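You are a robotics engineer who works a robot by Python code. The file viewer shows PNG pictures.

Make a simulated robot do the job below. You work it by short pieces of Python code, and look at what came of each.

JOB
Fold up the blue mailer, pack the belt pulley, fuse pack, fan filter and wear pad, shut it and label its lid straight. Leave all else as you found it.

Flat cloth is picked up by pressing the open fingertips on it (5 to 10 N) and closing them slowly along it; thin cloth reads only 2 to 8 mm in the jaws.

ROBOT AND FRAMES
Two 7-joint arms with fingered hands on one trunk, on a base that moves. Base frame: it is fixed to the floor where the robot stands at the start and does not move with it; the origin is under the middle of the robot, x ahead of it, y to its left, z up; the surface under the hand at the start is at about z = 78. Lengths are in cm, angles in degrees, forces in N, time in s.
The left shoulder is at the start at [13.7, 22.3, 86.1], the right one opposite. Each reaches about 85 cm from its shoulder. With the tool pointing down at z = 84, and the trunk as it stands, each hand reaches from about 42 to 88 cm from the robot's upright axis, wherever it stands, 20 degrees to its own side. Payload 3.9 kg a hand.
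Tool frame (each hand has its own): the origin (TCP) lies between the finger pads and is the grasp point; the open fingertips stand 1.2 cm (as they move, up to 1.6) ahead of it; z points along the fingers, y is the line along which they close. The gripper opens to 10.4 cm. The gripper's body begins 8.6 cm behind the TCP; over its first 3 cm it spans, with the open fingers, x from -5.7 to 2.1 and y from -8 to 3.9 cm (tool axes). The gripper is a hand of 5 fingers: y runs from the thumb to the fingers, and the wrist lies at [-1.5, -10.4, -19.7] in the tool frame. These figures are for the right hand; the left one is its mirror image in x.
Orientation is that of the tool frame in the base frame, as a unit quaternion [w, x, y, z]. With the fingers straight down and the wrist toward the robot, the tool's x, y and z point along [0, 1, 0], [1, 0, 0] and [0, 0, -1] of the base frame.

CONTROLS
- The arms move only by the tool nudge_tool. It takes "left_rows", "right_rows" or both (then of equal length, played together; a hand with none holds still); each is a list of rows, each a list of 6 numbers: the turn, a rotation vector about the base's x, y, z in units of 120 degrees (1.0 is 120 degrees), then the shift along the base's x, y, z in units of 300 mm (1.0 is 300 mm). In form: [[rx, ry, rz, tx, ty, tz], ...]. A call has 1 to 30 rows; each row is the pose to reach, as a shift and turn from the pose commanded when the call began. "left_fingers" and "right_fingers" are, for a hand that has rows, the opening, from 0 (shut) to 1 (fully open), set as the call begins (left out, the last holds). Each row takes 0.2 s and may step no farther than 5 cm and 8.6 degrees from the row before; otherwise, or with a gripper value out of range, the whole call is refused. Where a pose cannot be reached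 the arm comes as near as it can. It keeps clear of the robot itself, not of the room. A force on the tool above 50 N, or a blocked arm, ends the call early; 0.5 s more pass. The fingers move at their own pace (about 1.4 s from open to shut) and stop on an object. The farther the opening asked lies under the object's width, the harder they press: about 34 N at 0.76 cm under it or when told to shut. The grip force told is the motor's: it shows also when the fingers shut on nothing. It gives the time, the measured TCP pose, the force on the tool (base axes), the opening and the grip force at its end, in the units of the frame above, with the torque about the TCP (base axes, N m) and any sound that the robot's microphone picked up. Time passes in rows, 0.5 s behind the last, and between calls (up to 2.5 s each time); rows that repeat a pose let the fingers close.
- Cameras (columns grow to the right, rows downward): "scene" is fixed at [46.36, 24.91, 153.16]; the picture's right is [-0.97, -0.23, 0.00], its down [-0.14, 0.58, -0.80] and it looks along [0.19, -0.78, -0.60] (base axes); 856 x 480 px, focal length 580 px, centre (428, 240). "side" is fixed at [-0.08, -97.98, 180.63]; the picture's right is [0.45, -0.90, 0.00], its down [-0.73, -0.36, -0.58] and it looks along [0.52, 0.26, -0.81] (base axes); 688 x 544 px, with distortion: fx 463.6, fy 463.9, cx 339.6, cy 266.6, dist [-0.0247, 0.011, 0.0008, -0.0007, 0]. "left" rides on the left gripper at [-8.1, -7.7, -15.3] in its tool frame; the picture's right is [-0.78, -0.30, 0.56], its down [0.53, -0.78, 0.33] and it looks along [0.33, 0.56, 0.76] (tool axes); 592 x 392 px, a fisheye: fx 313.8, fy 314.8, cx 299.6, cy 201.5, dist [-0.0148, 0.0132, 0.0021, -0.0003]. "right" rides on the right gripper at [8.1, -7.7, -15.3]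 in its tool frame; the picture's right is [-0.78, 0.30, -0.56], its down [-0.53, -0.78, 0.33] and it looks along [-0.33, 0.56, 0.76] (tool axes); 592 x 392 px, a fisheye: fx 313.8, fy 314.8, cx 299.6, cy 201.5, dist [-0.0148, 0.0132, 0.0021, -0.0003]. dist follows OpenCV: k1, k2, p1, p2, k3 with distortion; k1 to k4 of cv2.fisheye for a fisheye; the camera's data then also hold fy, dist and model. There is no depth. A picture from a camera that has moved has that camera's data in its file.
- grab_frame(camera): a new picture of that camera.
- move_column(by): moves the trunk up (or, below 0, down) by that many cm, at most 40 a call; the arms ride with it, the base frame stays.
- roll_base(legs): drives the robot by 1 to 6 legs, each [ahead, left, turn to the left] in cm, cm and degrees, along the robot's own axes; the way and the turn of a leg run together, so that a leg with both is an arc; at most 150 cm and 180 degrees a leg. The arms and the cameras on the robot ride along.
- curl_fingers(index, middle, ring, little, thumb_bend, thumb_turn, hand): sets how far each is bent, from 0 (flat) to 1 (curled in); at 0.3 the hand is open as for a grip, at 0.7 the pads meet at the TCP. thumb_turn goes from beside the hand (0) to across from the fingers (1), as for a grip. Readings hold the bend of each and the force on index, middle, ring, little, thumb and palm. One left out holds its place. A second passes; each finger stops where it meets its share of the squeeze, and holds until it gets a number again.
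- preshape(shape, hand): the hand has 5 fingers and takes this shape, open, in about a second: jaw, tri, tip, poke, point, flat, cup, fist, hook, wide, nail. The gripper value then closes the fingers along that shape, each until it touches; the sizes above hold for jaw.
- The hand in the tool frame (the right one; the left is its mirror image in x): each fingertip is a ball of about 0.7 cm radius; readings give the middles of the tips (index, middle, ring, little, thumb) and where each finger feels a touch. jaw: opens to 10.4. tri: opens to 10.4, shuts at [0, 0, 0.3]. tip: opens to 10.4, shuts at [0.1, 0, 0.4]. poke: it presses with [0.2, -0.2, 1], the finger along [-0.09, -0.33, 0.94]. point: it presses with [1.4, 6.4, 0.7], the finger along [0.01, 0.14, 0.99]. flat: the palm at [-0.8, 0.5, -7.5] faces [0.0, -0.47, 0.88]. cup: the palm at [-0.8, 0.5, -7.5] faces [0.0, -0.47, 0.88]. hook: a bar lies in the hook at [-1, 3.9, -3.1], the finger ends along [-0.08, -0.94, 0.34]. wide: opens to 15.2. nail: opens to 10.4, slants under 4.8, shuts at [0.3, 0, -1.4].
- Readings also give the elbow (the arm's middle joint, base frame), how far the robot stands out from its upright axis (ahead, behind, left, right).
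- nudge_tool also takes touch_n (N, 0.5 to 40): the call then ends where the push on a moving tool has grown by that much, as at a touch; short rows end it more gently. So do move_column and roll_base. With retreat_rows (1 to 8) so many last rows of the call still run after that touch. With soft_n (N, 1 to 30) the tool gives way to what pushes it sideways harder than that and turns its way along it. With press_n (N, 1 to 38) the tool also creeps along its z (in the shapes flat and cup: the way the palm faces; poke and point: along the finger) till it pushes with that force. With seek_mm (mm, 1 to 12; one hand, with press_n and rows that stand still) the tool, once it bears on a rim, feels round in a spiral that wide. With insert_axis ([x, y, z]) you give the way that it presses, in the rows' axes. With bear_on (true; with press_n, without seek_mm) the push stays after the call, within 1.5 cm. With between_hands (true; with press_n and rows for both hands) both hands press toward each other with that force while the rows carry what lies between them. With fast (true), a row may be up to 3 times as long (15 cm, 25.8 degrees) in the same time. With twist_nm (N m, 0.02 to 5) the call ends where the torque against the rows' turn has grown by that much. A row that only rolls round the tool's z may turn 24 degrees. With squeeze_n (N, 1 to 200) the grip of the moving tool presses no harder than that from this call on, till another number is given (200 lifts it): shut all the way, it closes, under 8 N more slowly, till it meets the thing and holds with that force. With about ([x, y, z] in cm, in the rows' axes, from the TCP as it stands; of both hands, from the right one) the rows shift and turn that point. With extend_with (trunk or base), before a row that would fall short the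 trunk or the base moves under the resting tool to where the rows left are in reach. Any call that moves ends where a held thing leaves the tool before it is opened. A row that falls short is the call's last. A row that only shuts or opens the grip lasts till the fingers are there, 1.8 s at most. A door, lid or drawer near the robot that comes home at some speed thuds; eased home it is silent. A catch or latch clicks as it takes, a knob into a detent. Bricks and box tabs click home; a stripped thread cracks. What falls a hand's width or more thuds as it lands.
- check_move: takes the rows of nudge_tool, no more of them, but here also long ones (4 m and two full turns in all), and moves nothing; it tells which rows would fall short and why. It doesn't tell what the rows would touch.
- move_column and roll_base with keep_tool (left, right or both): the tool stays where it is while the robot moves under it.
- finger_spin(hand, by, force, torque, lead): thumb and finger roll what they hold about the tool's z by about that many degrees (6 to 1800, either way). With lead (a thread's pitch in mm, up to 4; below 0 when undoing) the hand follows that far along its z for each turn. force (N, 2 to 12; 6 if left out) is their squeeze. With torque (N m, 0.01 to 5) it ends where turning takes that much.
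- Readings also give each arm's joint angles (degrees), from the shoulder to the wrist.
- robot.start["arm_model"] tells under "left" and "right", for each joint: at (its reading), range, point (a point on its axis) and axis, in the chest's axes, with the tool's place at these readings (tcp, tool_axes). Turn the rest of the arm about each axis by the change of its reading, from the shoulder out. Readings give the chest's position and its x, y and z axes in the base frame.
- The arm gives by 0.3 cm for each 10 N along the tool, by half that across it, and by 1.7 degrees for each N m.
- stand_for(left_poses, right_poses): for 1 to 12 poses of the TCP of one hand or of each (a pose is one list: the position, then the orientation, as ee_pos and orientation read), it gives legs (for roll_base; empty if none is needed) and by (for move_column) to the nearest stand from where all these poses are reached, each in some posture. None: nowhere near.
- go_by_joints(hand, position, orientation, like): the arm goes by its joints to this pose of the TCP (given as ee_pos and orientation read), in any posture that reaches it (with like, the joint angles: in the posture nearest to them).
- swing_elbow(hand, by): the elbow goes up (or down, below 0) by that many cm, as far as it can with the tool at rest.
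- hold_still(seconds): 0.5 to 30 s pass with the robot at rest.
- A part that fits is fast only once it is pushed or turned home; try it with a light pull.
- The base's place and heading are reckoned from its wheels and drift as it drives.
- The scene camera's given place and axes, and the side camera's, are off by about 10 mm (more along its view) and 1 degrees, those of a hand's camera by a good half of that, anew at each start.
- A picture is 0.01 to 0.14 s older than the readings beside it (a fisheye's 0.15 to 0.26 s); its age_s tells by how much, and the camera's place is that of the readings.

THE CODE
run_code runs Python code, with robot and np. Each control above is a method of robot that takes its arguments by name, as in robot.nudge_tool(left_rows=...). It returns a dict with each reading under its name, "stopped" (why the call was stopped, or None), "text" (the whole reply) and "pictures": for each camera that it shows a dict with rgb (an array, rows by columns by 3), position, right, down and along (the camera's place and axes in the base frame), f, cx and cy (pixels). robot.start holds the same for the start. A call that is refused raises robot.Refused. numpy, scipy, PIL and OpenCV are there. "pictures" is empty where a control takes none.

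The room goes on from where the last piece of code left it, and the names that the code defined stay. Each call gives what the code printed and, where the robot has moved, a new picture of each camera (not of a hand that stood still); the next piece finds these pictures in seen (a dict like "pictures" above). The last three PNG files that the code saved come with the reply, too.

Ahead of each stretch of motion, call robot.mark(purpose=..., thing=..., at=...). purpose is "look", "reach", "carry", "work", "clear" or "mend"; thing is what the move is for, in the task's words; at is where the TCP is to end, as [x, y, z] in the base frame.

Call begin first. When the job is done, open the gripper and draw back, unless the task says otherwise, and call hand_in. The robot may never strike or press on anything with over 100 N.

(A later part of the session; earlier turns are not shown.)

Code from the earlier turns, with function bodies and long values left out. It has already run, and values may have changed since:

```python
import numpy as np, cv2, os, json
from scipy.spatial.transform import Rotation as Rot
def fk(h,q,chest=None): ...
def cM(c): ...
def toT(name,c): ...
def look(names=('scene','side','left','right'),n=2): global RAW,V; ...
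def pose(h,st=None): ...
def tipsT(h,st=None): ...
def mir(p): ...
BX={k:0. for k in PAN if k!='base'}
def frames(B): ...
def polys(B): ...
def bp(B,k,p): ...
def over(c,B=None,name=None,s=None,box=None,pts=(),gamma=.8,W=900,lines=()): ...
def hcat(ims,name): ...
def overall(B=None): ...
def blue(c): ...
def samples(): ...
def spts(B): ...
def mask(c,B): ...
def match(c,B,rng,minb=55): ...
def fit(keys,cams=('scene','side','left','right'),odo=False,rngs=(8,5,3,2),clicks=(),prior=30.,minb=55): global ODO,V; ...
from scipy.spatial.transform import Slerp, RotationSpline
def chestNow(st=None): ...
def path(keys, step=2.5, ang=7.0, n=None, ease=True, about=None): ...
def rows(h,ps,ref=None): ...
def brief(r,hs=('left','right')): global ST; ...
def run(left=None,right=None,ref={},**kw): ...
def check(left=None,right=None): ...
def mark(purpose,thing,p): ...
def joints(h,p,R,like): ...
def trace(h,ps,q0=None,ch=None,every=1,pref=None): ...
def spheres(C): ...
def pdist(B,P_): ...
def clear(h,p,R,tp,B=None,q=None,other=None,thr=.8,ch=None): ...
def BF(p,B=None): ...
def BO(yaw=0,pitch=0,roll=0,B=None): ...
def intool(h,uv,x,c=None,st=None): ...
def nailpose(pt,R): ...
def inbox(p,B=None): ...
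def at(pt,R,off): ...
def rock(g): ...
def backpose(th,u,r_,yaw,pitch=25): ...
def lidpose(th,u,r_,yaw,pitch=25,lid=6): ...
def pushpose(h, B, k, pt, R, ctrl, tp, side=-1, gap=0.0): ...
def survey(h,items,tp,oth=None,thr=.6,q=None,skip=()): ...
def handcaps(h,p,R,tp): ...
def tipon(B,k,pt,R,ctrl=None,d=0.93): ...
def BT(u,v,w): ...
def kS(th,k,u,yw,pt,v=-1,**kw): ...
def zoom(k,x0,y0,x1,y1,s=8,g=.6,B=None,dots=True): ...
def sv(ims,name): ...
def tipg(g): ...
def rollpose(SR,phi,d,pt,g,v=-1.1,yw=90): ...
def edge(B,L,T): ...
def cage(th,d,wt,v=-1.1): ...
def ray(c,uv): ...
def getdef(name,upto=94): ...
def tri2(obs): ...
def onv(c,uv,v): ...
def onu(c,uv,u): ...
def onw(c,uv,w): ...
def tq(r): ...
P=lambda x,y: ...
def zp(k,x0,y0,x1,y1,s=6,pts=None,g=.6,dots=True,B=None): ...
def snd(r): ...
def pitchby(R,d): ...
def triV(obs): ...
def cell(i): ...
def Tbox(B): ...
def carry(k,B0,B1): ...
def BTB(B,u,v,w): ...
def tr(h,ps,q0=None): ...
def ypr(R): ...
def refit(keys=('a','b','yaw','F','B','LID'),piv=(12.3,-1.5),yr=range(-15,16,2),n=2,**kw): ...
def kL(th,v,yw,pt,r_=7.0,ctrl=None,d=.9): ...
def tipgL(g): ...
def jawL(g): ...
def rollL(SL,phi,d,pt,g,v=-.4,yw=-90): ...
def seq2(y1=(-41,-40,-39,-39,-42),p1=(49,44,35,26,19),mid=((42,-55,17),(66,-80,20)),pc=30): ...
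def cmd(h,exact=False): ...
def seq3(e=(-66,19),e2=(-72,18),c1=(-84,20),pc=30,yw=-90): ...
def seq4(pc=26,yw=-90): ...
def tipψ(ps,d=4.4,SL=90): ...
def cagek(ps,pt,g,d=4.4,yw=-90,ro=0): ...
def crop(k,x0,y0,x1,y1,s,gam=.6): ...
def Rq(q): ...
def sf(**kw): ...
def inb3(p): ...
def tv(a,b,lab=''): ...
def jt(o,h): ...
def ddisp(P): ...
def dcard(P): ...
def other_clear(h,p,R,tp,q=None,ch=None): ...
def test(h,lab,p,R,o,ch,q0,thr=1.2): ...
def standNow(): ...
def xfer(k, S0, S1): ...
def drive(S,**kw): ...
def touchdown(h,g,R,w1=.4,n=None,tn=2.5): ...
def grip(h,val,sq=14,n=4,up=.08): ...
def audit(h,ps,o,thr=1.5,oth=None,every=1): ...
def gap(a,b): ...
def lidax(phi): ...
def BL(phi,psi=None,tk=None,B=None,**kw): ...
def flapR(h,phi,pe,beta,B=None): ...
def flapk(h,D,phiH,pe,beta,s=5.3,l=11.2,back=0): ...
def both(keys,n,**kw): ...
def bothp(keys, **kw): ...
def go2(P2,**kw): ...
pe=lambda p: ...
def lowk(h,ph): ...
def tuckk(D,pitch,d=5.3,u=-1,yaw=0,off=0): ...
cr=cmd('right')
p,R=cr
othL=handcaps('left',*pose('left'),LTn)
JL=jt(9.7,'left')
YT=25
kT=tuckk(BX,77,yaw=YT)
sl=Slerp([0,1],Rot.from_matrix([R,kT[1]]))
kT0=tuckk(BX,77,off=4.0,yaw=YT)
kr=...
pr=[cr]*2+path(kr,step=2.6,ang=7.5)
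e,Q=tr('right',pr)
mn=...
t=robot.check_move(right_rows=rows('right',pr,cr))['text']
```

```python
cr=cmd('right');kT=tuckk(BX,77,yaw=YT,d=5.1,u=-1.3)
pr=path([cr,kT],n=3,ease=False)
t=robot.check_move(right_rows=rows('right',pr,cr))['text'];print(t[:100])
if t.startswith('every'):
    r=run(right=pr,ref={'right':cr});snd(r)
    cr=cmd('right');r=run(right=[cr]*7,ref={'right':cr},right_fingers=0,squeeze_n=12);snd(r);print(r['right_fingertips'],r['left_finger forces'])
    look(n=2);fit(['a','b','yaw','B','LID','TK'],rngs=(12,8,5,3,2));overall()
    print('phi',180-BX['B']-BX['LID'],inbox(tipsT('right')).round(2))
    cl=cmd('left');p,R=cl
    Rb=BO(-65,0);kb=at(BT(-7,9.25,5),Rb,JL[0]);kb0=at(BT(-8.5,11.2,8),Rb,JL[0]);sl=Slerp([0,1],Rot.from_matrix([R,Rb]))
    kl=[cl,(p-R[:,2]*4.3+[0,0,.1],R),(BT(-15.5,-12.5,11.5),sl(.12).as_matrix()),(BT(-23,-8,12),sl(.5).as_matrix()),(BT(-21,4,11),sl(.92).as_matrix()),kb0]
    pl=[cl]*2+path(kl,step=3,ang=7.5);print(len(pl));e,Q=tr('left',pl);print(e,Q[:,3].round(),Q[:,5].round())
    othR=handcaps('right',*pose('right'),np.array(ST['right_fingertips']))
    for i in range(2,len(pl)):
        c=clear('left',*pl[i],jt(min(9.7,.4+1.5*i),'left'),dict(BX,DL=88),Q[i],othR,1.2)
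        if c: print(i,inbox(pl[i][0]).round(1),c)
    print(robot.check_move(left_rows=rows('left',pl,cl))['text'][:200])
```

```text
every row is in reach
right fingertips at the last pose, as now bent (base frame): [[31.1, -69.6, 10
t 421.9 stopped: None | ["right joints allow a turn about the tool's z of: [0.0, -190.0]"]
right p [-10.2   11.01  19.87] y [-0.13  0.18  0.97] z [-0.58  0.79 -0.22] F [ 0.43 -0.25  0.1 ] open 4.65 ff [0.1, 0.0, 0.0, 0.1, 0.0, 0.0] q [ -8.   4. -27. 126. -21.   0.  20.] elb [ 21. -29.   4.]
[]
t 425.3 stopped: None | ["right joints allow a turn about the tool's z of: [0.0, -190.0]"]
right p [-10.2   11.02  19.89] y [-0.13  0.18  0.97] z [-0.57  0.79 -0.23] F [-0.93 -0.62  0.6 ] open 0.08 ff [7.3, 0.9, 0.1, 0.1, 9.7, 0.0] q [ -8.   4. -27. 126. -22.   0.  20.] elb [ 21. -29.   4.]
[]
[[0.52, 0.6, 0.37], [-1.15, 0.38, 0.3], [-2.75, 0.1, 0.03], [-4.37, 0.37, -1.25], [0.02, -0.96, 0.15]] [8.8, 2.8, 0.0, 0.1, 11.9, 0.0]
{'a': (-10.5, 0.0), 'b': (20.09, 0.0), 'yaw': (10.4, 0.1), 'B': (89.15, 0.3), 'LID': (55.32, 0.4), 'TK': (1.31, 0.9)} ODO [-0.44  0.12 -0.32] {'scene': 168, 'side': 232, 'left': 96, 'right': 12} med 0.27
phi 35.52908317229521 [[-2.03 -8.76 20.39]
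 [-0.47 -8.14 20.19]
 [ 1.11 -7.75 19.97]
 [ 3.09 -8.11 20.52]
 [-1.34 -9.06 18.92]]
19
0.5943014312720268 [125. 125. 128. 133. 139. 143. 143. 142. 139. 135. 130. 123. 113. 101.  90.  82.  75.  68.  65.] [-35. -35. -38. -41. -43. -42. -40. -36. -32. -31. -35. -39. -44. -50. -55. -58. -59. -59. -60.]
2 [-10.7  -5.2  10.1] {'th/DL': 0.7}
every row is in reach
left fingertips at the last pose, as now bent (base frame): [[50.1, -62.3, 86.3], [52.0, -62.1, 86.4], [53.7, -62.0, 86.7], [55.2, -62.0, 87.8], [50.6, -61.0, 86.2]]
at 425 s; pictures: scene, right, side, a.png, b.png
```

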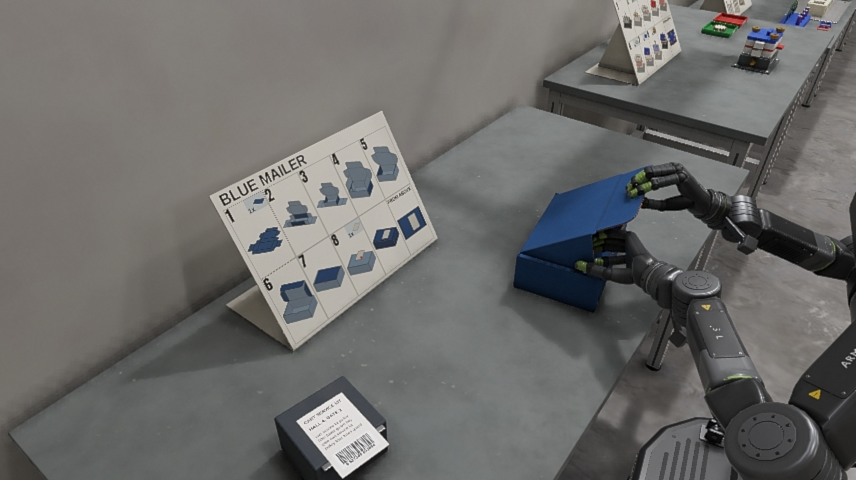

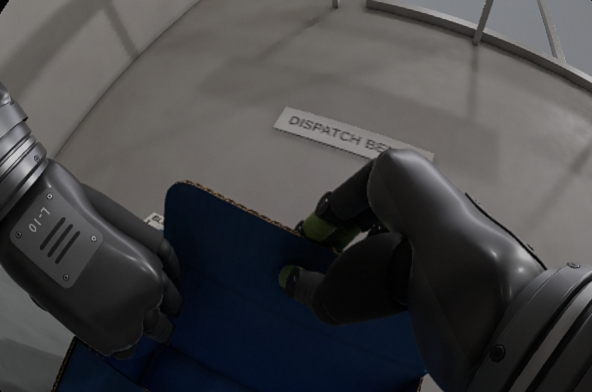

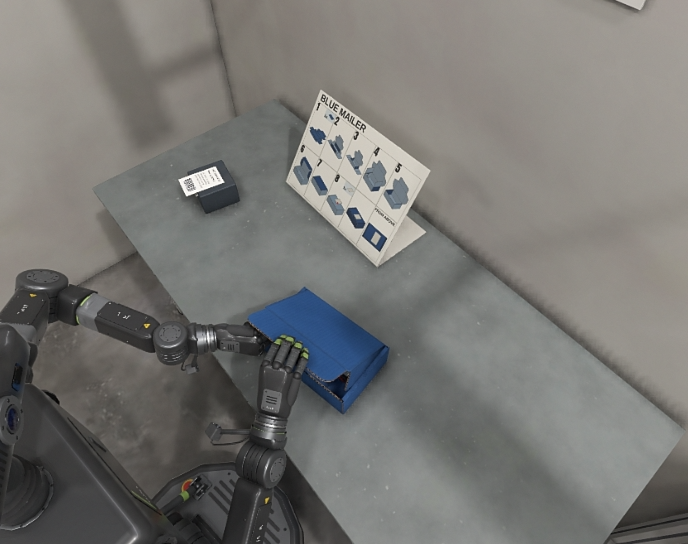

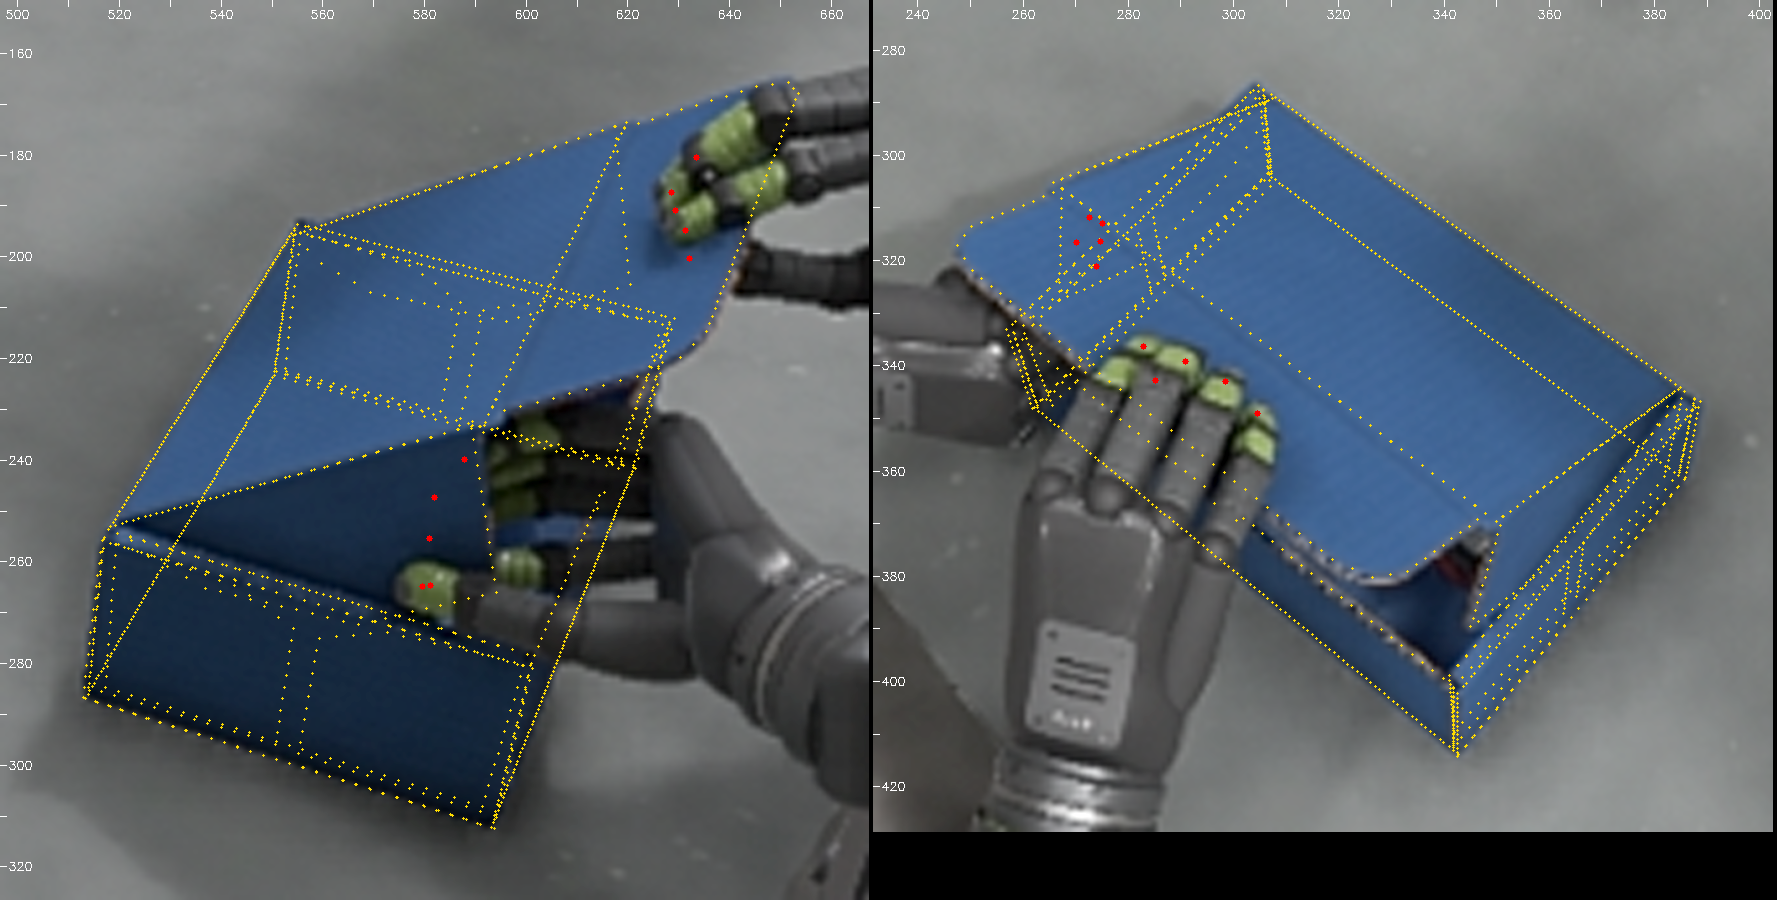

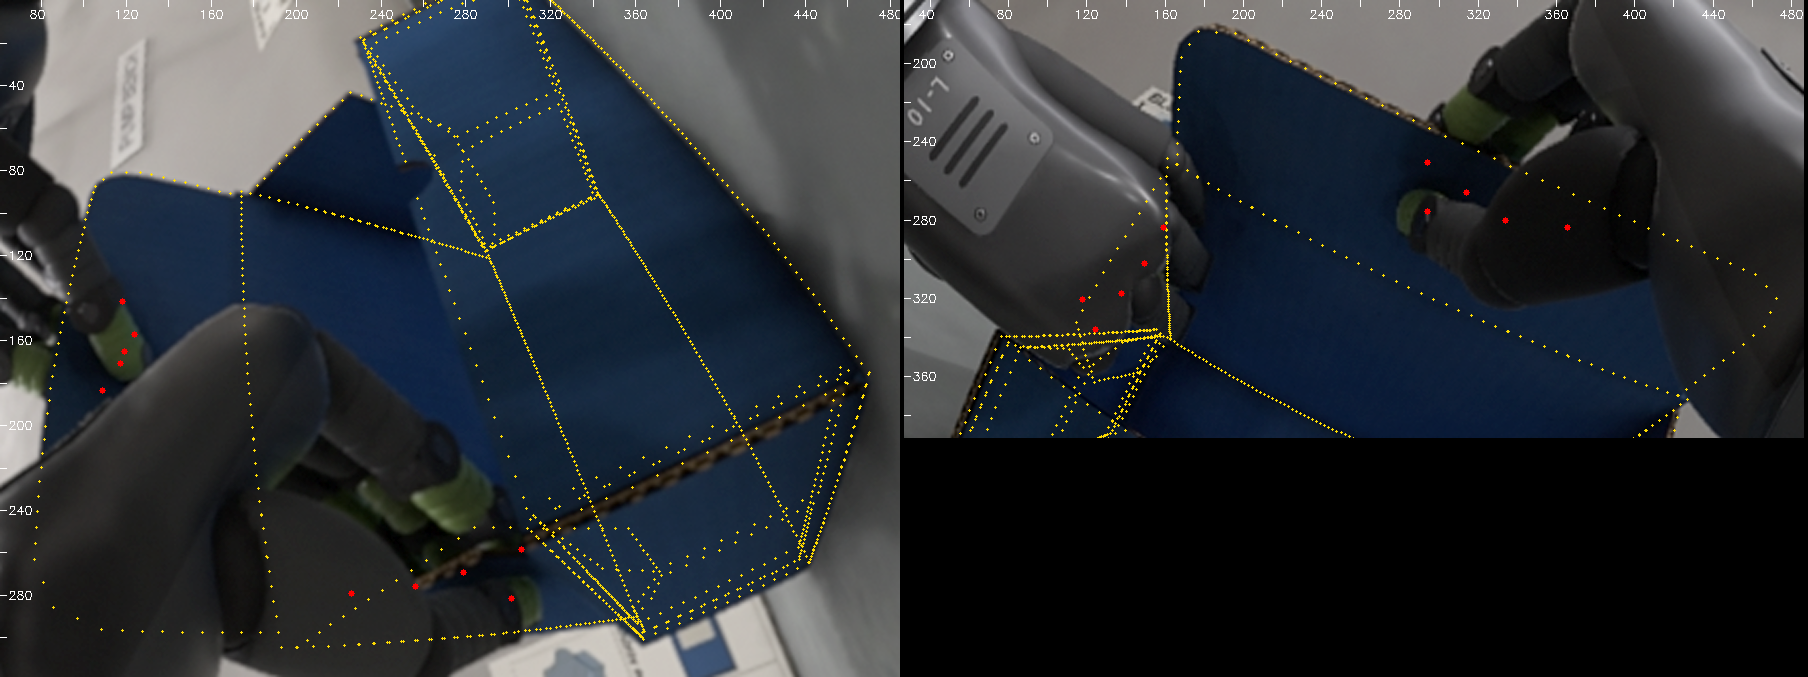

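```python
mark('reach','back wall of the blue mailer',kb[0])
r=run(left=pl,ref={'left':cl},left_fingers=1.0);snd(r);print(r['right_finger forces'],r['right_wrist_force'])
BX['DL']=89;look(n=2);fit(['a','b','yaw','B','LID','TK'],rngs=(12,8,5,3,2));overall()
print('phi',180-BX['B']-BX['LID'],inbox(tipsT('left')).round(2),inbox(tipsT('right')).round(2))
```

```text
t 431.3 stopped: None | ["left joints allow a turn about the tool's z of: [40.0, -170.0]"]
left p [-25.84  26.91   8.39] y [0.81 0.58 0.  ] z [ 0.  0. -1.] F [0.26 0.66 0.2 ] open 9.59 ff [0.1, 0.1, 0.0, 0.1, 0.0, 0.0] q [ 79.  32. -79.  66.  99. -57. -37.] elb [-46.  -6.  30.]
[]
[7.2, 2.3, 0.3, 0.0, 9.0, 0.1] [-0.8, 0.0, 1.4]
{'a': (-10.38, 0.0), 'b': (20.04, 0.0), 'yaw': (10.26, 0.1), 'B': (88.28, 0.3), 'LID': (55.22, 0.4), 'TK': (5.21, 0.8)} ODO [-0.44  0.12 -0.32] {'scene': 87, 'side': 250, 'left': 59, 'right': 12} med 0.26
phi 36.50027065016852 [[ -8.52  11.38   8.06]
 [ -9.11  13.11   8.12]
 [ -9.87  14.48   8.39]
 [-10.75  15.84  10.27]
 [-19.39   6.94   8.35]] [[-2.07 -8.63 20.41]
 [-0.5  -8.11 20.29]
 [ 1.11 -7.57 19.99]
 [ 3.04 -7.98 20.54]
 [-1.42 -8.85 19.06]]
at 435 s; pictures: scene, left, side, a.png, b.png
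```

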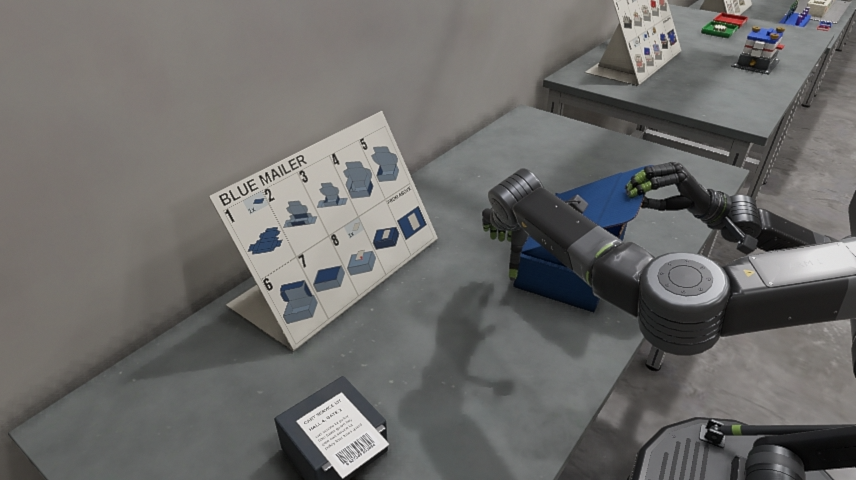

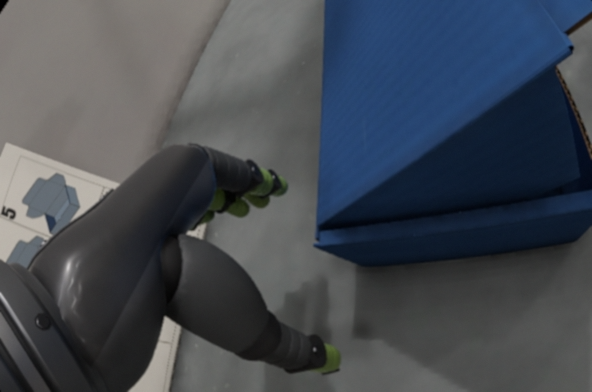

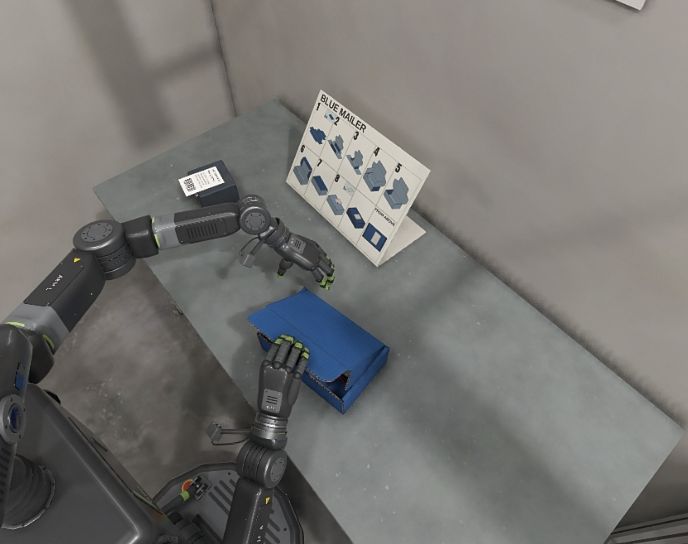

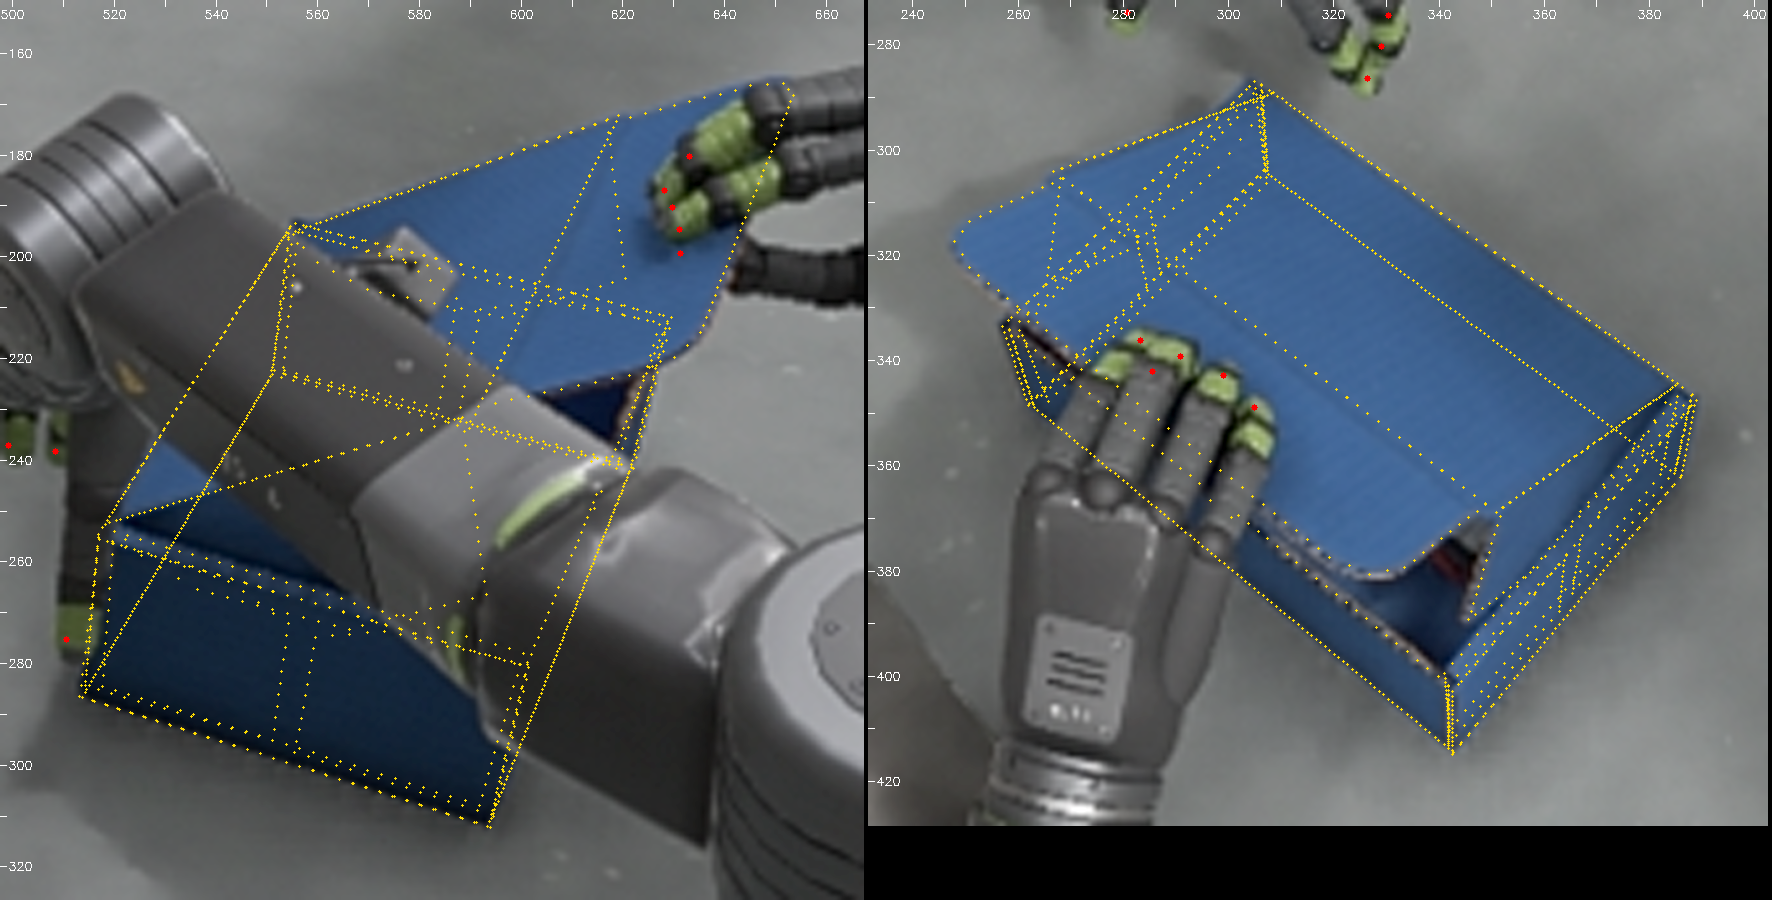

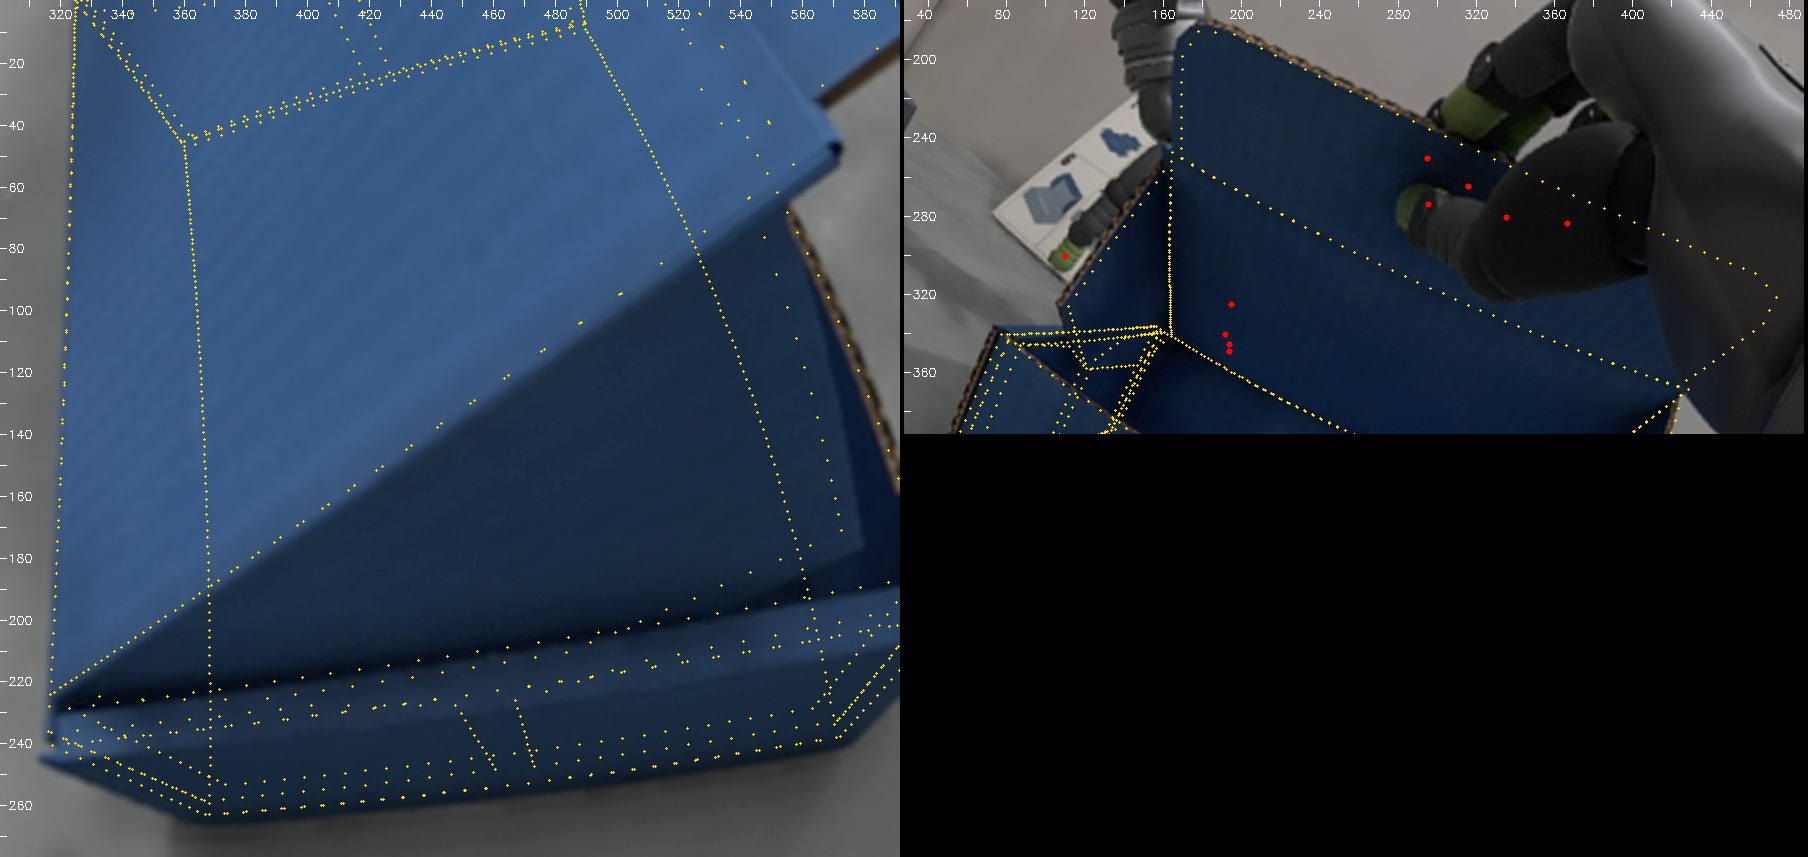

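```python
cl=cmd('left');cr=cmd('right');JLn=np.array(ST['left_fingertips'])
kb=at(BT(-6.5,9.12,5.2),BO(-66,0),JLn[0])
e,Q=tr('left',[kb]);print(clear('left',*kb,JLn,BL(49,88,50),Q[-1],None,1.5))
PCt=np.array([0.1,-.2,.25]);p,R=pose('right');Rl,tl=frames(BX)['TK'];x=(p+R@PCt-tl)@Rl;print(x.round(2));dT=x[1]-31.4;uT=x[0]
seqT=[(36.5,8,77),(37,13,78),(37.7,19,79),(39,26,80.5),(40.5,34,82),(42,43,83.5),(44,52,85)]
pl=path([cl,kb],n=4,ease=False);pr=[cr]*4+[tuckk(BL(ph,88,tk),pt,d=dT,u=uT,yaw=YT) for ph,tk,pt in seqT]
print([inbox(k[0]).round(2) for k in pr[3:]])
t=robot.check_move(left_rows=rows('left',pl+[kb]*7,cl),right_rows=rows('right',pr,cr))['text'];print(t[:200])
if t.startswith('every'):
    mark('work',"tuck flap of the mailer's lid",pr[-1][0])
    r=run(left=pl,right=pr,ref={'left':cl,'right':cr},squeeze_n=16);snd(r);print(r['right_fingertips'],r.get('left_touch'))
    BX.update(BL(44,88,52));look(n=2);fit(['a','b','yaw','B','LID','TK'],rngs=(14,8,5,3,2));overall()
    print('phi',180-BX['B']-BX['LID'],inbox(tipsT('left')).round(2),inbox(tipsT('right')).round(2))
```

```text
{'f0/B': -0.2, 'f0/LID': -0.1}
[-1.57 36.59 -0.04]
[array([-1.39, -8.85, 19.91]), array([-1.39, -9.01, 19.65]), array([-1.39, -9.11, 19.39]), array([-1.39, -9.17, 19.09]), array([-1.39, -9.1 , 18.87]), array([-1.38, -8.94, 18.6 ]), array([-1.38, -8.71, 18.22]), array([-1.38, -8.3 , 17.98])]
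every row is in reach
left fingertips at the last pose, as now bent (base frame): [[48.9, -69.4, 83.4], [50.6, -69.3, 83.3], [52.2, -68.9, 83.7], [53.7, -68.4, 85.6], [47.3, -57.9, 83.6]]
right finger
t 440.2 stopped: None | ["left joints allow a turn about the tool's z of: [50.0, -180.0]", "right joints allow a turn about the tool's z of: [0.0, -200.0]"]
left p [-23.71  25.23   5.84] y [0.82 0.58 0.01] z [ 0.01  0.   -1.  ] F [-5.65  9.33 -0.7 ] open 9.45 ff [10.1, 0.1, 0.0, 0.0, 0.0, 0.0] q [ 76.  33. -80.  71.  96. -53. -34.] elb [-46.  -7.  28.]
right p [-9.95 10.97 18.57] y [-0.05  0.06  1.  ] z [-0.57  0.82 -0.08] F [  7.01 -12.99   9.1 ] open 0.0 ff [10.0, 4.7, 3.4, 2.7, 18.2, 0.0] q [-11.  -2. -23. 117. -22.  19.  17.] elb [ 18. -30.   4.]
[]
[[0.67, 0.71, 0.39], [-1.06, 0.41, 0.25], [-2.69, 0.2, 0.12], [-4.37, 0.37, -1.25], [0.06, -0.76, 0.16]] [[-1.01, 5.02, -2.09], None, None, None, None]
{'a': (-10.57, 0.0), 'b': (20.61, 0.0), 'yaw': (11.53, 0.1), 'B': (88.64, 0.4), 'LID': (57.38, 0.6), 'TK': (9.13, 1.1)} ODO [-0.44  0.12 -0.32] {'scene': 109, 'side': 258, 'left': 52, 'right': 20} med 0.48
phi 33.981150484157055 [[ -6.38   9.15   5.73]
 [ -6.98  10.62   5.58]
 [ -7.7   12.02   5.85]
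 [ -8.55  13.39   7.72]
 [-17.41   4.72   5.79]] [[-2.11 -9.43 19.24]
 [-0.46 -8.89 18.97]
 [ 1.09 -8.38 18.77]
 [ 3.17 -8.95 19.06]
 [-1.41 -9.5  17.8 ]]
at 444 s; pictures: scene, right, left, side, a.png, b.png
```

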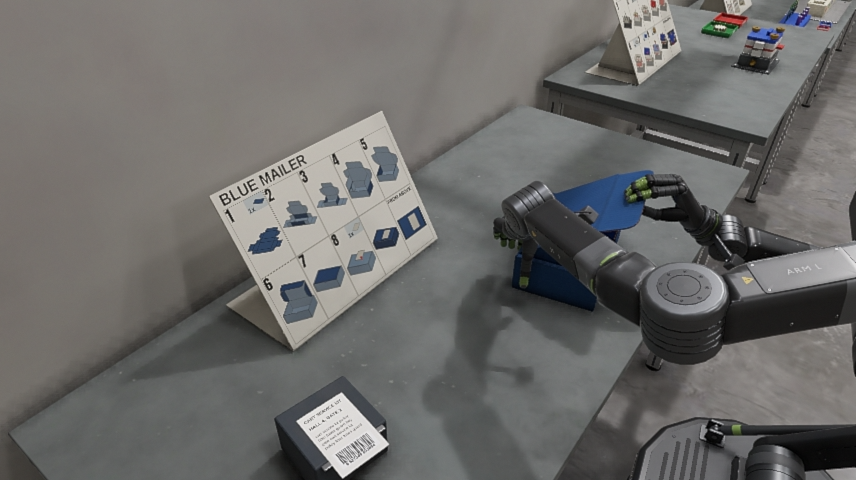

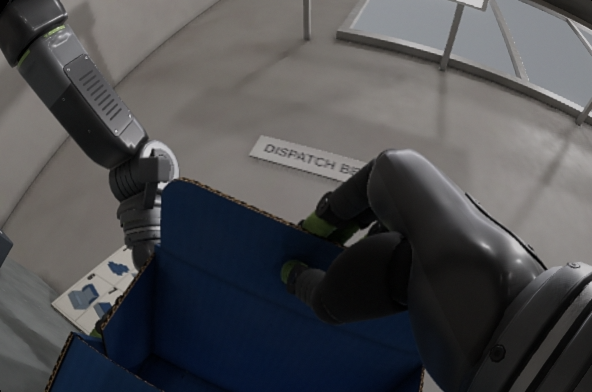

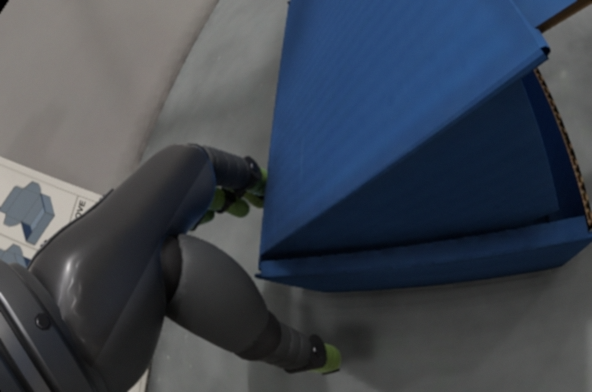

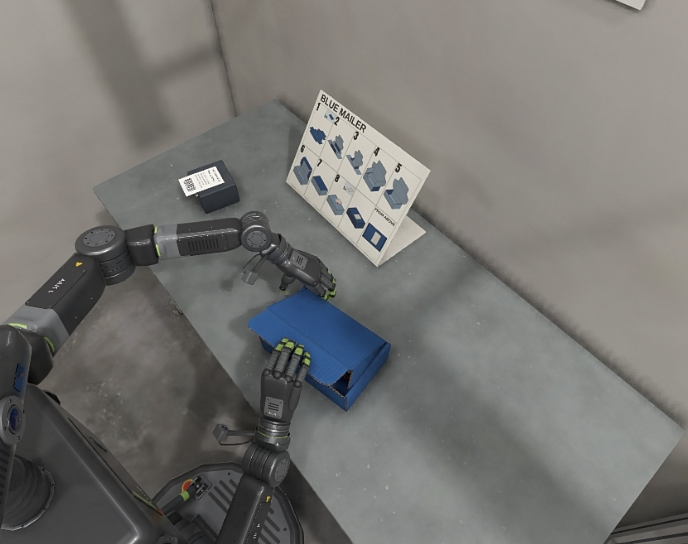

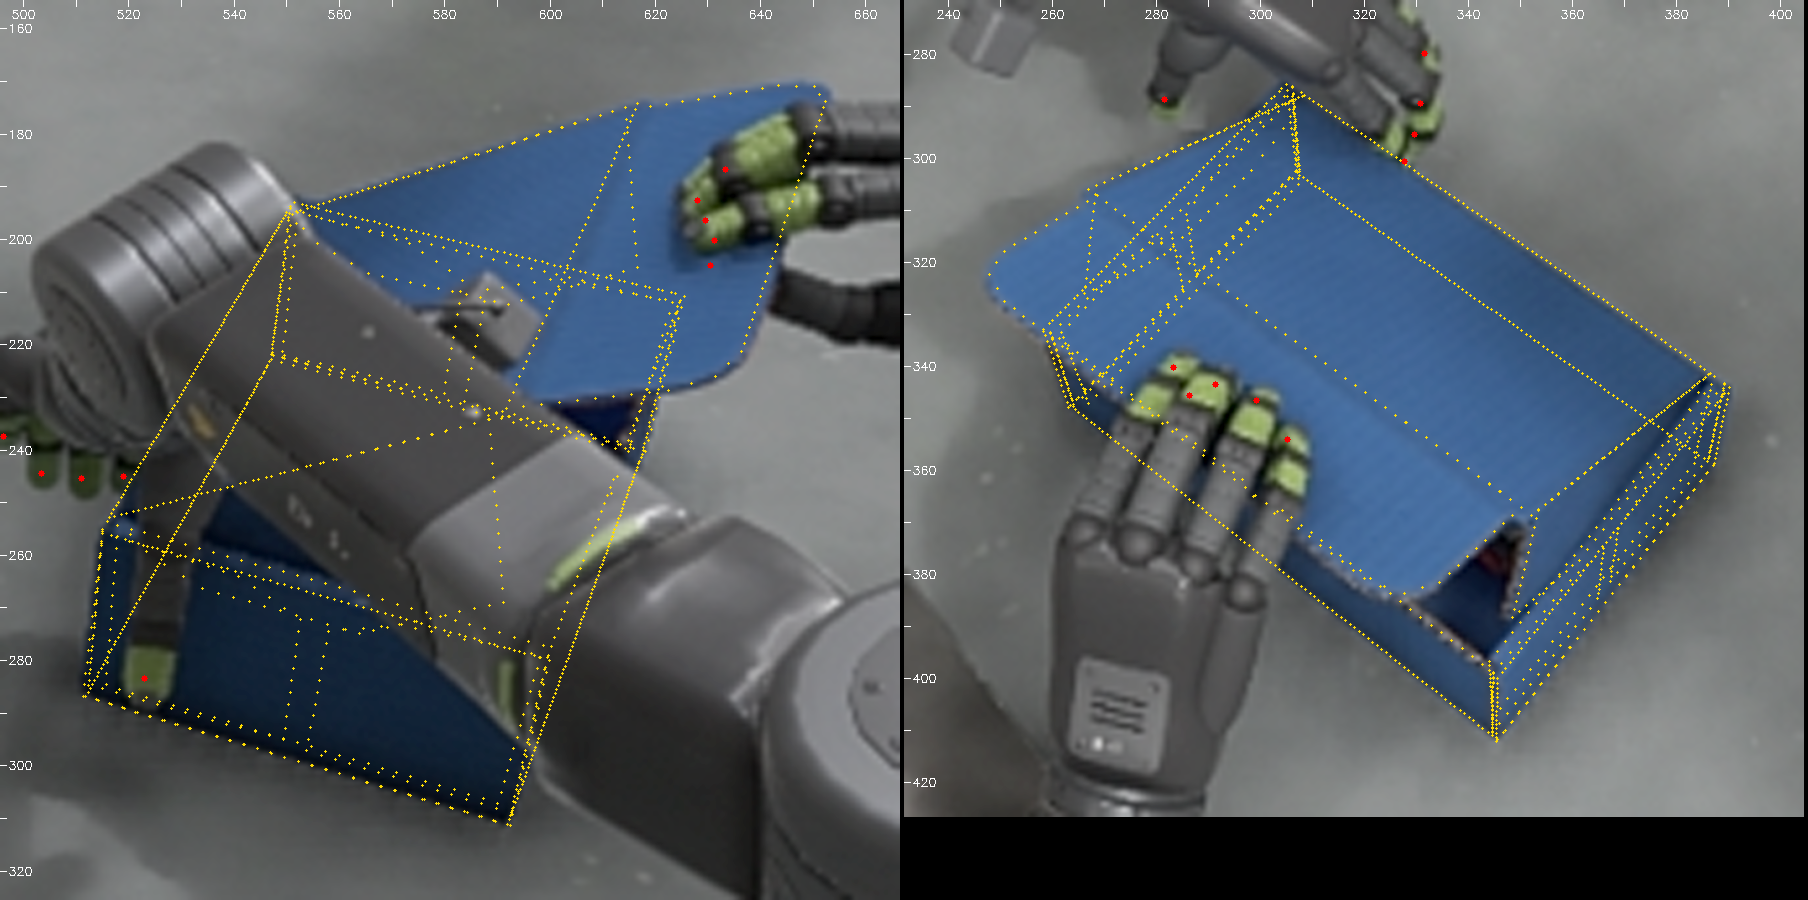

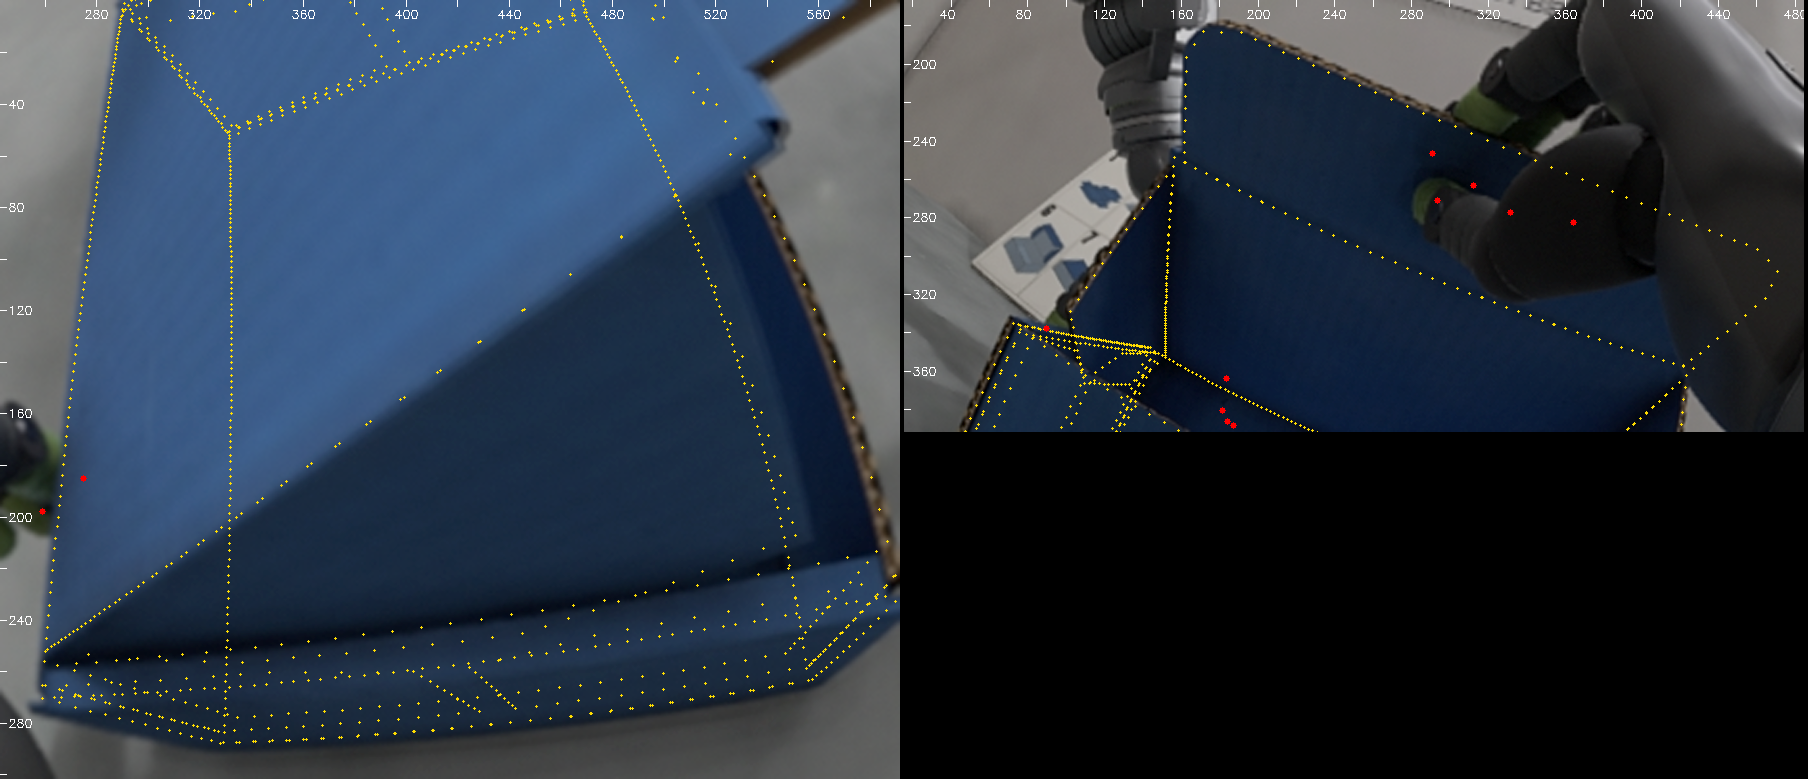

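```python
Bn=dict(BX);BX.update(a=-10.38,b=20.04,yaw=10.26,B=88.3)
cr=cmd('right');print(inbox(cr[0]),ypr(cr[1]))
seqT=[(44,53,87,19),(44,55,89,13),(44.5,58,90,8),(45,62,90,8),(46,66,90,8)]
pr=[tuckk(BL(ph,88,tk),pt,d=dT,u=uT,yaw=yw) for ph,tk,pt,yw in seqT]
ref=tuckk(BL(44,88,52),85,d=dT,u=uT,yaw=YT)
e,Q=tr('right',pr);print(Q.round()[-1],clear('right',*pr[-1],jt(.2,'right'),BL(46,88,66),Q[-1],None,2.5))
t=robot.check_move(right_rows=rows('right',pr,ref))['text'];print(t[:200])
if t.startswith('every'):
    r=run(right=pr,ref={'right':ref},touch_n=9);snd(r);print(r['right_fingertips'],r.get('left_touch'),r['left_finger forces'])
    BX.update(Bn);look(n=2)
    best=None
    sv([zp('scene',490,150,700,330,5,dots=False),zp('left',250,0,592,320,3,dots=False)],'d1.png')
```

```text
[-1.38 -8.34 18.12] [38.8 85.6 -3.8]
[-12. -12. -24. 107.  -2.  31. -19.] {'f3/TK': 0.6, 'th/TK': -0.1, 'f0/TK': 0.1, 'f2/TK': 0.2, 'f1/TK': 0.1}
every row is in reach
right fingertips at the last pose, as now bent (base frame): [[31.9, -69.9, 96.2], [31.6, -71.8, 96.0], [31.2, -73.3, 95.8], [29.8, -74.7, 95.9], [31.5, -70.5, 94.9]]
t 449.5 stopped: None | ["right joints allow a turn about the tool's z of: [40.0, -230.0]"]
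right p [-10.25  11.34  17.72] y [-0.01 -0.01  1.  ] z [-0.32  0.95  0.01] F [  5.35 -16.97   9.7 ] open 0.3 ff [9.7, 6.2, 5.6, 7.5, 23.0, 0.0] q [  4.  12. -50. 109.  56.  47. -65.] elb [ 24. -21.   4.]
[]
[[0.6, 0.72, 0.42], [-1.15, 0.65, 0.41], [-2.73, 0.68, 0.21], [-4.59, 0.94, -0.96], [0.04, -0.36, 0.08]] [[-1.25, 4.61, -2.07], None, None, None, None] [14.4, 0.0, 0.0, 0.0, 0.1, 0.0]
at 453 s; pictures: scene, right, side
```

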